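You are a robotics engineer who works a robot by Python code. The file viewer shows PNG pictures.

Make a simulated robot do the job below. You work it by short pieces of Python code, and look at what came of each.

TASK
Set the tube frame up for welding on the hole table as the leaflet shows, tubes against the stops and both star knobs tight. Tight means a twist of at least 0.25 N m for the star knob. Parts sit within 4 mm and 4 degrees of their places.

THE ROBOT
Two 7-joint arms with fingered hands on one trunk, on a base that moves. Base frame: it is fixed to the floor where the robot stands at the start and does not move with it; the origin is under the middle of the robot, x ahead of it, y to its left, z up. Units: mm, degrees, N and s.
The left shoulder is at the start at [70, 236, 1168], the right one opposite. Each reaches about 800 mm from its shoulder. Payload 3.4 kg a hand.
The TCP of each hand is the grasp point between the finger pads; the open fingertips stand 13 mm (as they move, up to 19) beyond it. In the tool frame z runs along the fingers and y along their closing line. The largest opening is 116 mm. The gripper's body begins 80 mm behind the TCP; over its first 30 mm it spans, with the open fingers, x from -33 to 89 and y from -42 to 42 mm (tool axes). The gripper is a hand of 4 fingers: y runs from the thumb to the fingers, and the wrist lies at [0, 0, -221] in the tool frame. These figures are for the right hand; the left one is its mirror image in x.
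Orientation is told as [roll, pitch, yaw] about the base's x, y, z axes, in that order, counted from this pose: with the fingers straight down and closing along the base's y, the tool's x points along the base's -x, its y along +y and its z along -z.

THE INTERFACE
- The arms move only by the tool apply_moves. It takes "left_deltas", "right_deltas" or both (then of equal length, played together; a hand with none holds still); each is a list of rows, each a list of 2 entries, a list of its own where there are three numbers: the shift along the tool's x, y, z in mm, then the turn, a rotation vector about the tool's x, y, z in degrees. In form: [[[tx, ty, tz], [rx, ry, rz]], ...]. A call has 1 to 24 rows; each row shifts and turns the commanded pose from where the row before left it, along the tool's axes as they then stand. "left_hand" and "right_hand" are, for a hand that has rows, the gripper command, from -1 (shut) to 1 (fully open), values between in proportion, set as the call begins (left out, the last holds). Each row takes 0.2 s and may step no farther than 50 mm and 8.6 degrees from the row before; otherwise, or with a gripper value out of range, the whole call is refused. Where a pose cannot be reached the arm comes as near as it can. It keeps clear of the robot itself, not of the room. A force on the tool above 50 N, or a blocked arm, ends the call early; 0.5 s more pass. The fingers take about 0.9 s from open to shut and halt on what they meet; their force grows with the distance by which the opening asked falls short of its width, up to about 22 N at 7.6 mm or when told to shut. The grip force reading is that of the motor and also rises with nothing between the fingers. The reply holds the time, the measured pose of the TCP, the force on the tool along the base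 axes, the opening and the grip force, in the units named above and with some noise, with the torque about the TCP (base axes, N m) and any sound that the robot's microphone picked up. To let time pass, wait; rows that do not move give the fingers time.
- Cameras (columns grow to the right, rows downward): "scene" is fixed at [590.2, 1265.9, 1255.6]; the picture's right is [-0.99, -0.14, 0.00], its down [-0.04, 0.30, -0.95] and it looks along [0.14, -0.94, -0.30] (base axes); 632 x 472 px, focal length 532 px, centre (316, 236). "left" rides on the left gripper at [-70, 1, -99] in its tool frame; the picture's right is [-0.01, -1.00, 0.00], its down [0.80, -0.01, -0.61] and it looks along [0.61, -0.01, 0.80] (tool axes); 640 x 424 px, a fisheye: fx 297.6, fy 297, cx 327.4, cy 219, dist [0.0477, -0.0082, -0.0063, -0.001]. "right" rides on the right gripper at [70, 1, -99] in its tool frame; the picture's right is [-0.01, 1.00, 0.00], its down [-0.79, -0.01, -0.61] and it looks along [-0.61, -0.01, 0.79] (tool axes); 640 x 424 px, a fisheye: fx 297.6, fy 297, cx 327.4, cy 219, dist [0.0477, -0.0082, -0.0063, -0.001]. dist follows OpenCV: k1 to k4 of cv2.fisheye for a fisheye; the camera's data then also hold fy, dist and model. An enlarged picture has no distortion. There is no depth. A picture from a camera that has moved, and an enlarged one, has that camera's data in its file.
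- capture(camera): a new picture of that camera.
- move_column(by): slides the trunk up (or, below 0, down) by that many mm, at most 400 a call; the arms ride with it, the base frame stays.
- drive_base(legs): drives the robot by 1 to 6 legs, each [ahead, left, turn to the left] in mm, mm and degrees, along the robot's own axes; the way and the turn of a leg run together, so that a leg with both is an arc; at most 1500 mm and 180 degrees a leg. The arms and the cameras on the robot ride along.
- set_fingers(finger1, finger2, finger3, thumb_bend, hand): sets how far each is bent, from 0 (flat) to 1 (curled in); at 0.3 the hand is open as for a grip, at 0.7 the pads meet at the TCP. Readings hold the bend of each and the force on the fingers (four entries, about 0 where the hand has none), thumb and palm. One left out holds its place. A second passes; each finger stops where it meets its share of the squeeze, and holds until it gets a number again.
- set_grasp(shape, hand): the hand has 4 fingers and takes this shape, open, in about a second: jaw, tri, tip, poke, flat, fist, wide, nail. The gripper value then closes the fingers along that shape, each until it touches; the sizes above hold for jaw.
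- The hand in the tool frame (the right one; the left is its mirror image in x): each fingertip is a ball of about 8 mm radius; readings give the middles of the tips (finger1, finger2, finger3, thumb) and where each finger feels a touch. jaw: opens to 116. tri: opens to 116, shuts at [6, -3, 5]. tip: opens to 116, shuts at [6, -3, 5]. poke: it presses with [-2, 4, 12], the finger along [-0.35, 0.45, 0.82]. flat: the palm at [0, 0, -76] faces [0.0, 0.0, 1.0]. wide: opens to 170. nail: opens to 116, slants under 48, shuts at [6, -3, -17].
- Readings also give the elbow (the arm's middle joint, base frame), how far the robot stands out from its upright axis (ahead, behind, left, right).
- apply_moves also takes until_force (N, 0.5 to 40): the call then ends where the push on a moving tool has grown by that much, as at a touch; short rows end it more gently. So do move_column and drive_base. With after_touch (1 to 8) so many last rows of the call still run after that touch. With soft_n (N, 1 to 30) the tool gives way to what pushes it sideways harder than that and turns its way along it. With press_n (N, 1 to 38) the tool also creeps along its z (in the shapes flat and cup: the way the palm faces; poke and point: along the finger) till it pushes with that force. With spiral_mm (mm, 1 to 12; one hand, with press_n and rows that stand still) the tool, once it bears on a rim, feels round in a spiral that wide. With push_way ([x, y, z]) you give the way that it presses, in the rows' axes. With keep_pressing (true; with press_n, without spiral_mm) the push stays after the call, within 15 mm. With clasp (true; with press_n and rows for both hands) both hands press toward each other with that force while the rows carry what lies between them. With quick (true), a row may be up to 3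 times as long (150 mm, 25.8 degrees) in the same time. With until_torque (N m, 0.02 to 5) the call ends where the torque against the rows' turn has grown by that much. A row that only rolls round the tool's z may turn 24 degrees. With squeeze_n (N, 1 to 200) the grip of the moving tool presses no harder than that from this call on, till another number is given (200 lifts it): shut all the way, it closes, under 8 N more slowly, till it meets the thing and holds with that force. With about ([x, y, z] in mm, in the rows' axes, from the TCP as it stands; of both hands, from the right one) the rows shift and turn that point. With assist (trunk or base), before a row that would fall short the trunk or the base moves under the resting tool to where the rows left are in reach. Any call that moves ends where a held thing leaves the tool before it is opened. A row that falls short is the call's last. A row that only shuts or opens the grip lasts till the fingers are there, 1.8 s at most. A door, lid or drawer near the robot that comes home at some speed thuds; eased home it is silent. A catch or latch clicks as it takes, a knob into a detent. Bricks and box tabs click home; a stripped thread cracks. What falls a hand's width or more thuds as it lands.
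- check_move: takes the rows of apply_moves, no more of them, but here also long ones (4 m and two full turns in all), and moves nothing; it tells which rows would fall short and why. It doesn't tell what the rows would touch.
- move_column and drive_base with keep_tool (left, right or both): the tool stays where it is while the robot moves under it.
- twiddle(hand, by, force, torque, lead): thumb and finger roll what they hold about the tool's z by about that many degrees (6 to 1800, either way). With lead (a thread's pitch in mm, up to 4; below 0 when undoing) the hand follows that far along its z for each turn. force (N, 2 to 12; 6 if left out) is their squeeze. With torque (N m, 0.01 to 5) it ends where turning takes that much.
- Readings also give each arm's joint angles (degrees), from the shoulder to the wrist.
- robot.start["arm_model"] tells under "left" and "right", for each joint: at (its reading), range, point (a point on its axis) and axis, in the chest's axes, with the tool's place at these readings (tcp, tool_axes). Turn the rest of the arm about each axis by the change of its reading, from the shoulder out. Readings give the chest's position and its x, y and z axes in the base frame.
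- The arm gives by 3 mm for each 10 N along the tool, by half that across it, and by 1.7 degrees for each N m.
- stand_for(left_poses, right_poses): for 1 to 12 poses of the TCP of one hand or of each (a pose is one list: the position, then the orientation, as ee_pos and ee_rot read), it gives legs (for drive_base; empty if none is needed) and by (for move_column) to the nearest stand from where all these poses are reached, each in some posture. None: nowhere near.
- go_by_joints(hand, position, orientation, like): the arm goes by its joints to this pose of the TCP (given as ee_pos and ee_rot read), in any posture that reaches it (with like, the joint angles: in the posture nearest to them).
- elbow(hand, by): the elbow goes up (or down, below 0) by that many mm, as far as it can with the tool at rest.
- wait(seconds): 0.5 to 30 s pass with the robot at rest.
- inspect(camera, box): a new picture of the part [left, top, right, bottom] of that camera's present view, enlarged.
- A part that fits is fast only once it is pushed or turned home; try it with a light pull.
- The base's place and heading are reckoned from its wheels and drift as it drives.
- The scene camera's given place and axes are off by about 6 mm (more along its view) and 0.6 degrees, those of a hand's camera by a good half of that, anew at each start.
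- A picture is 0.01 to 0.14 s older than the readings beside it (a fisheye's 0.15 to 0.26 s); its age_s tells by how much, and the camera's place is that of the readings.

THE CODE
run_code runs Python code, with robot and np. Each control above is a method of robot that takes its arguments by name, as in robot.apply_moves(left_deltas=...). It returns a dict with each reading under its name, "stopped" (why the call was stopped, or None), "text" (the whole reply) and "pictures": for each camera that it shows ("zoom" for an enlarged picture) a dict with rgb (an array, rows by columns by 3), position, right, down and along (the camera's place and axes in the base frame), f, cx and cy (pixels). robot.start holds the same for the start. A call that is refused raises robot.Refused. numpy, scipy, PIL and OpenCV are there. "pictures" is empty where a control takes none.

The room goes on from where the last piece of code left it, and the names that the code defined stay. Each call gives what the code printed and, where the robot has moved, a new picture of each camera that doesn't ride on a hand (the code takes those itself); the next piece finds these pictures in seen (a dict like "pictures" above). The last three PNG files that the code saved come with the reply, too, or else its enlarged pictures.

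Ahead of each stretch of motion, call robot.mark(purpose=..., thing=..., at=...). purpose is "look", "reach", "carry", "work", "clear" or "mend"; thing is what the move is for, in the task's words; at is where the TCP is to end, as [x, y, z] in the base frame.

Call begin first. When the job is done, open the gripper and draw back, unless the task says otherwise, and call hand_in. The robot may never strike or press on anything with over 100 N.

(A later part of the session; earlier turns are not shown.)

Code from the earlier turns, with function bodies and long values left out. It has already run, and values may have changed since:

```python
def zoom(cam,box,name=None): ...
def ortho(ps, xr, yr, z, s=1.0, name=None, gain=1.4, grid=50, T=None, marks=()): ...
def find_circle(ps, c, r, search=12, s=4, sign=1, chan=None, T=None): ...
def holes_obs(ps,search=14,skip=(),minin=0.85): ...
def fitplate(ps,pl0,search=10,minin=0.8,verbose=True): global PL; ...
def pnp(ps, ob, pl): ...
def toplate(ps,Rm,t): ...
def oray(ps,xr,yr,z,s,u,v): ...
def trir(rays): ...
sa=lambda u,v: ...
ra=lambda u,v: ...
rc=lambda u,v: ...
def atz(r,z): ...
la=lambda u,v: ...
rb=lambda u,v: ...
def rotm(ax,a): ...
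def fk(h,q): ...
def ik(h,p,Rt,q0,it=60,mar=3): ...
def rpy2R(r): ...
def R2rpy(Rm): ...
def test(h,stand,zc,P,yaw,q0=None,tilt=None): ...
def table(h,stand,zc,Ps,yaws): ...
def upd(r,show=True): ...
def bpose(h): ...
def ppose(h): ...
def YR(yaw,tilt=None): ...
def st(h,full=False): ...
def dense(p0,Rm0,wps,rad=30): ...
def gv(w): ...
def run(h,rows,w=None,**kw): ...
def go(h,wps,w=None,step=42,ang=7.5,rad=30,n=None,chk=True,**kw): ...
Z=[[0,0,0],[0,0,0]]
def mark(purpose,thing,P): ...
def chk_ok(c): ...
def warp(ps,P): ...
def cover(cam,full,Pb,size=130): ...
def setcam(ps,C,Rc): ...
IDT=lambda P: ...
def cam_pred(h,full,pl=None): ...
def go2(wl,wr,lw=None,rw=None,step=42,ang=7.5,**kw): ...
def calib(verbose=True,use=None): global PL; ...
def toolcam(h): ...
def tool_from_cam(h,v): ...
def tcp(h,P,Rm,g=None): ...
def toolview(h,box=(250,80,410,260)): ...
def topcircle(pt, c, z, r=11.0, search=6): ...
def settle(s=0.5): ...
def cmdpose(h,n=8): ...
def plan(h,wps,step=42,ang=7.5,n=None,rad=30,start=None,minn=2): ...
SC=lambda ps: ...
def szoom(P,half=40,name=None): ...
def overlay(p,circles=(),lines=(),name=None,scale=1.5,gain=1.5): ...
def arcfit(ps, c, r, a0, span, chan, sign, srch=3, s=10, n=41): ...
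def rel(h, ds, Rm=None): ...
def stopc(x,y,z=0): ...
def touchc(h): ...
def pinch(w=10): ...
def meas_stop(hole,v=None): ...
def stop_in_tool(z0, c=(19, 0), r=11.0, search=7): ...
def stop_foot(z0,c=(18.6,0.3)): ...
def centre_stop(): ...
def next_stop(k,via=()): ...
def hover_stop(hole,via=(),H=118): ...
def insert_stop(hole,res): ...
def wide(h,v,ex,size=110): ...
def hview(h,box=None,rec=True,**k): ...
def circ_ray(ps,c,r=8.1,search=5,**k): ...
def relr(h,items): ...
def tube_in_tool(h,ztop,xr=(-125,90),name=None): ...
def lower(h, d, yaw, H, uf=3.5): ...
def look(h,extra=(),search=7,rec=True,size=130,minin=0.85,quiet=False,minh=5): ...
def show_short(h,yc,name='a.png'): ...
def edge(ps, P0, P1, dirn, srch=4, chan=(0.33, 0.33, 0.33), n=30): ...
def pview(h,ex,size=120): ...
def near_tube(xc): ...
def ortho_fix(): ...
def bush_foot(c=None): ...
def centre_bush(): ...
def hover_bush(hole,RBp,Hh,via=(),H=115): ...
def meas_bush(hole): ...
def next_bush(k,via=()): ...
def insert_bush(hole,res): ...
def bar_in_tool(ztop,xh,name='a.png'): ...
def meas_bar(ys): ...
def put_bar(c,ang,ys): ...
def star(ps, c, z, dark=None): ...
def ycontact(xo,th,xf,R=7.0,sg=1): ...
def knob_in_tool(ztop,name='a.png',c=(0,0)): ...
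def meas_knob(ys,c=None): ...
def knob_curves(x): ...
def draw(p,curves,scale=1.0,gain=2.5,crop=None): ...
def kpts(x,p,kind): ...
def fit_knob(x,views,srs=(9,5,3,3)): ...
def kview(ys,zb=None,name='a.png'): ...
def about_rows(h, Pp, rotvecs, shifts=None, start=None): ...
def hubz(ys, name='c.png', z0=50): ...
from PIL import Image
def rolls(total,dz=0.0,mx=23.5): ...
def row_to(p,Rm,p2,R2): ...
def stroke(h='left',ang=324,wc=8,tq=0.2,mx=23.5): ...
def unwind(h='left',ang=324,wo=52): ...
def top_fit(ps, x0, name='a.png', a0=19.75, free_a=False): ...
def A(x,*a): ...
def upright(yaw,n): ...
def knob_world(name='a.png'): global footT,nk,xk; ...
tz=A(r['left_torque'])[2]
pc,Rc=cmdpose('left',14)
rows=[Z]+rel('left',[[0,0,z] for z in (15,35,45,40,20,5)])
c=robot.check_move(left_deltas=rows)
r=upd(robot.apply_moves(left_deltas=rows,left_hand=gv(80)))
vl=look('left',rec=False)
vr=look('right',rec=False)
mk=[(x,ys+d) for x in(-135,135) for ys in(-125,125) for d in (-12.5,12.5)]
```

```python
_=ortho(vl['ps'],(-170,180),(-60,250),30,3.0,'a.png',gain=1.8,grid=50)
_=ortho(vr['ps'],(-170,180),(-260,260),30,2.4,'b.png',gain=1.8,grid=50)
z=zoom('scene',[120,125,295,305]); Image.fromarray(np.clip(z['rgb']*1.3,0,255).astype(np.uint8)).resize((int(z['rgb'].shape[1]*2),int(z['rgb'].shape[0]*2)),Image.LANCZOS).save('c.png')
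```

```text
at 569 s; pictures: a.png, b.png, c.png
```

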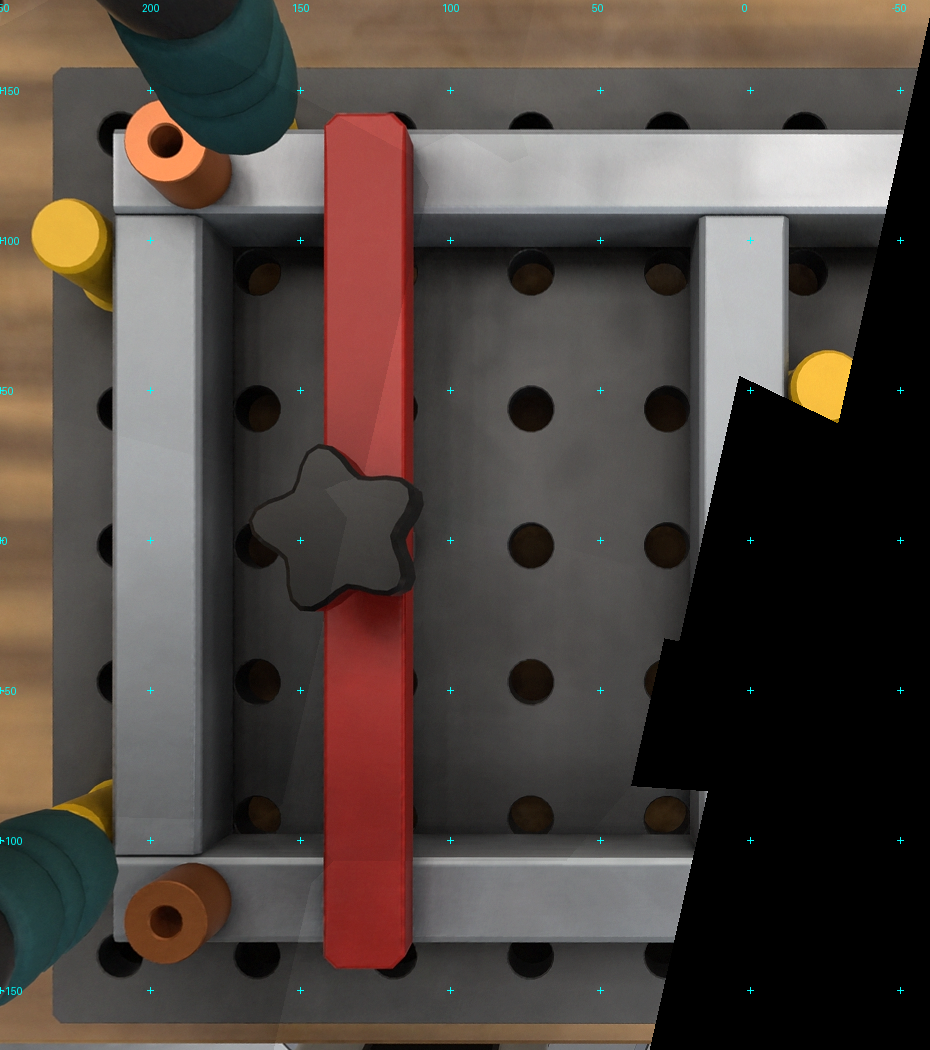

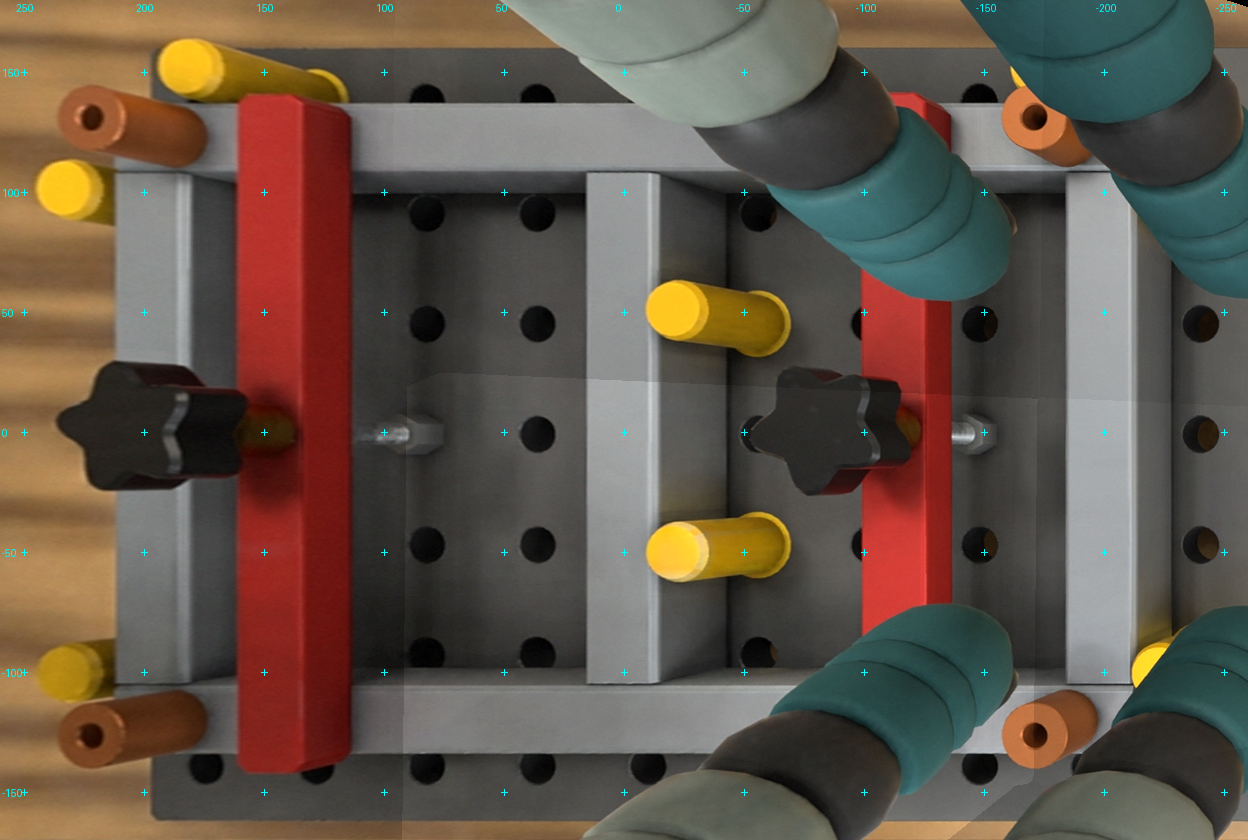

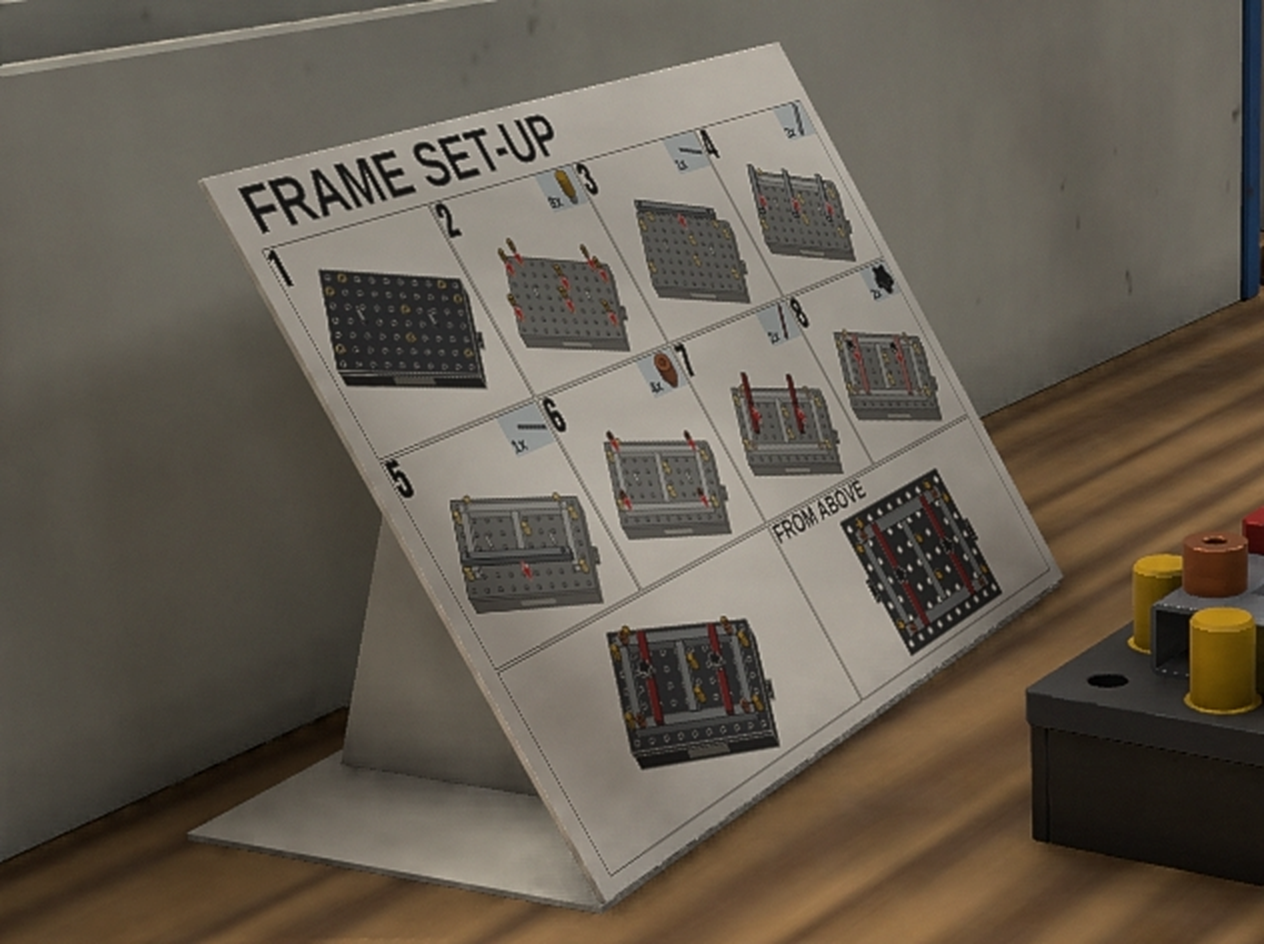

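View /workdir/runs/start0/leafrect.png

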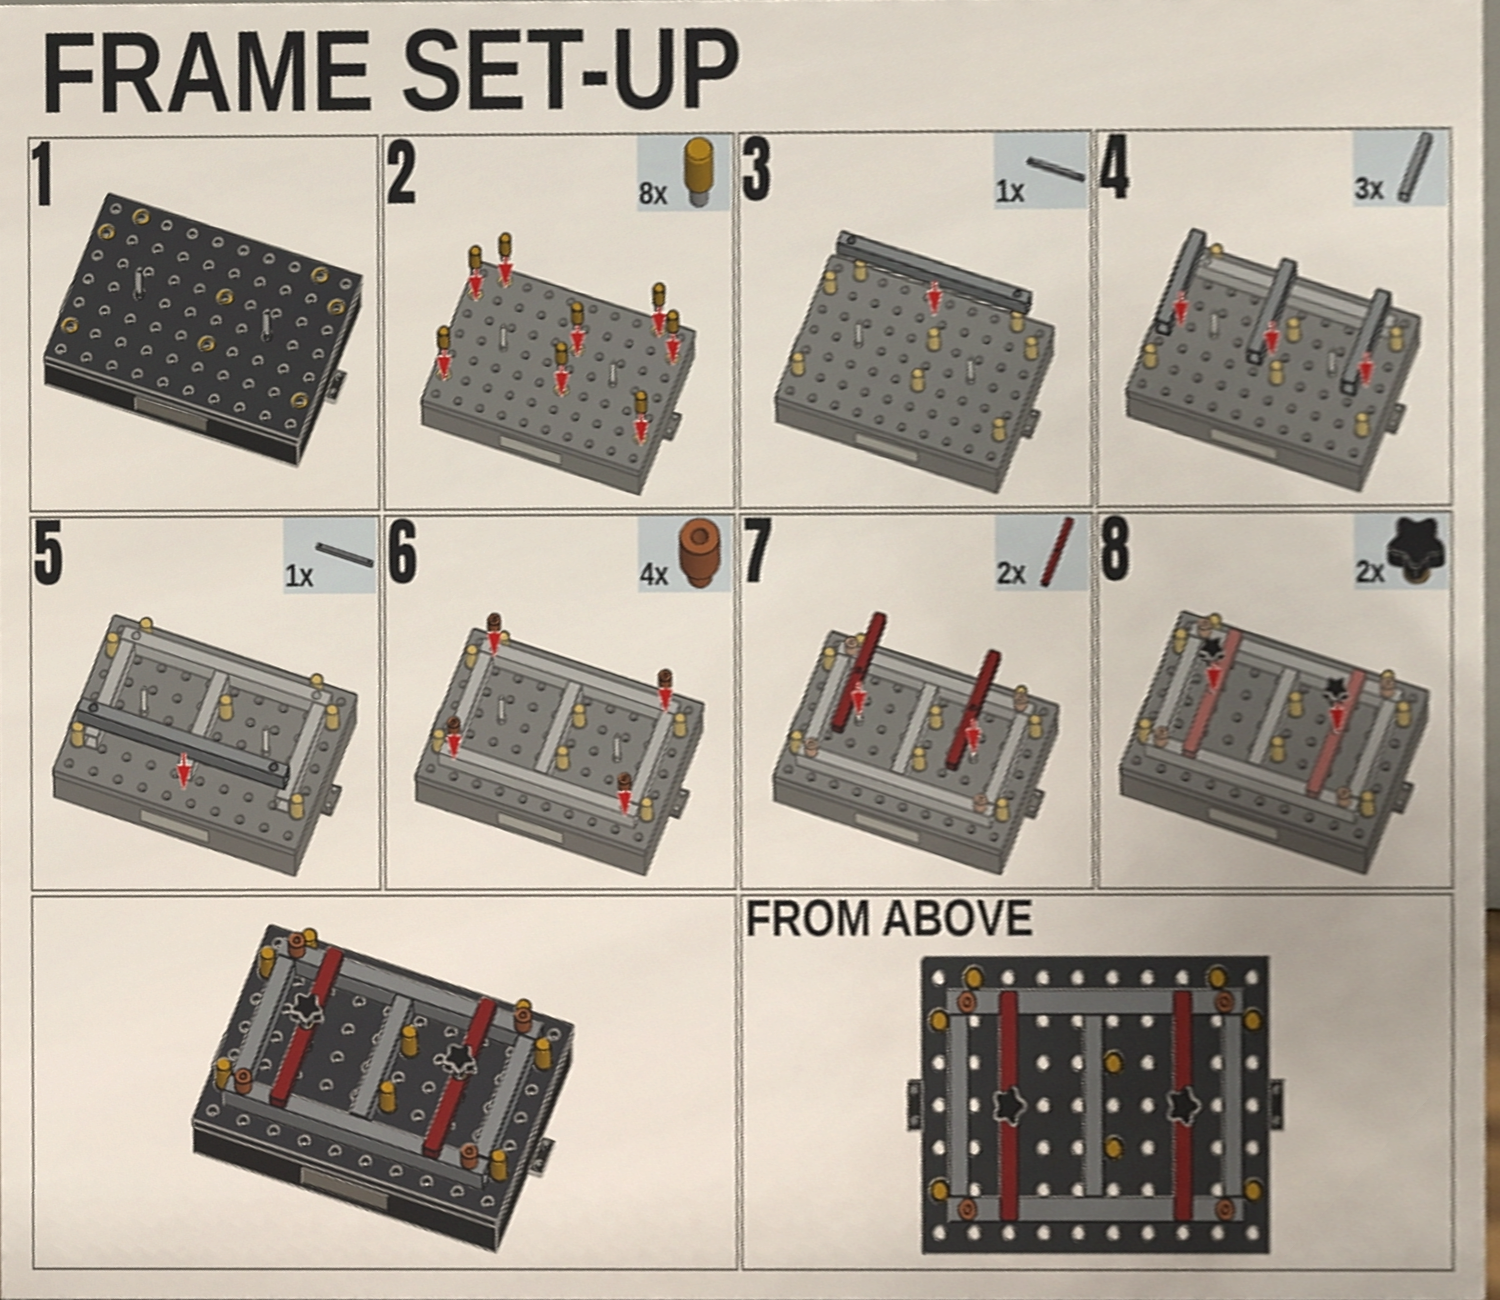

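Request:
hand_in()

```text
Handed in.
```

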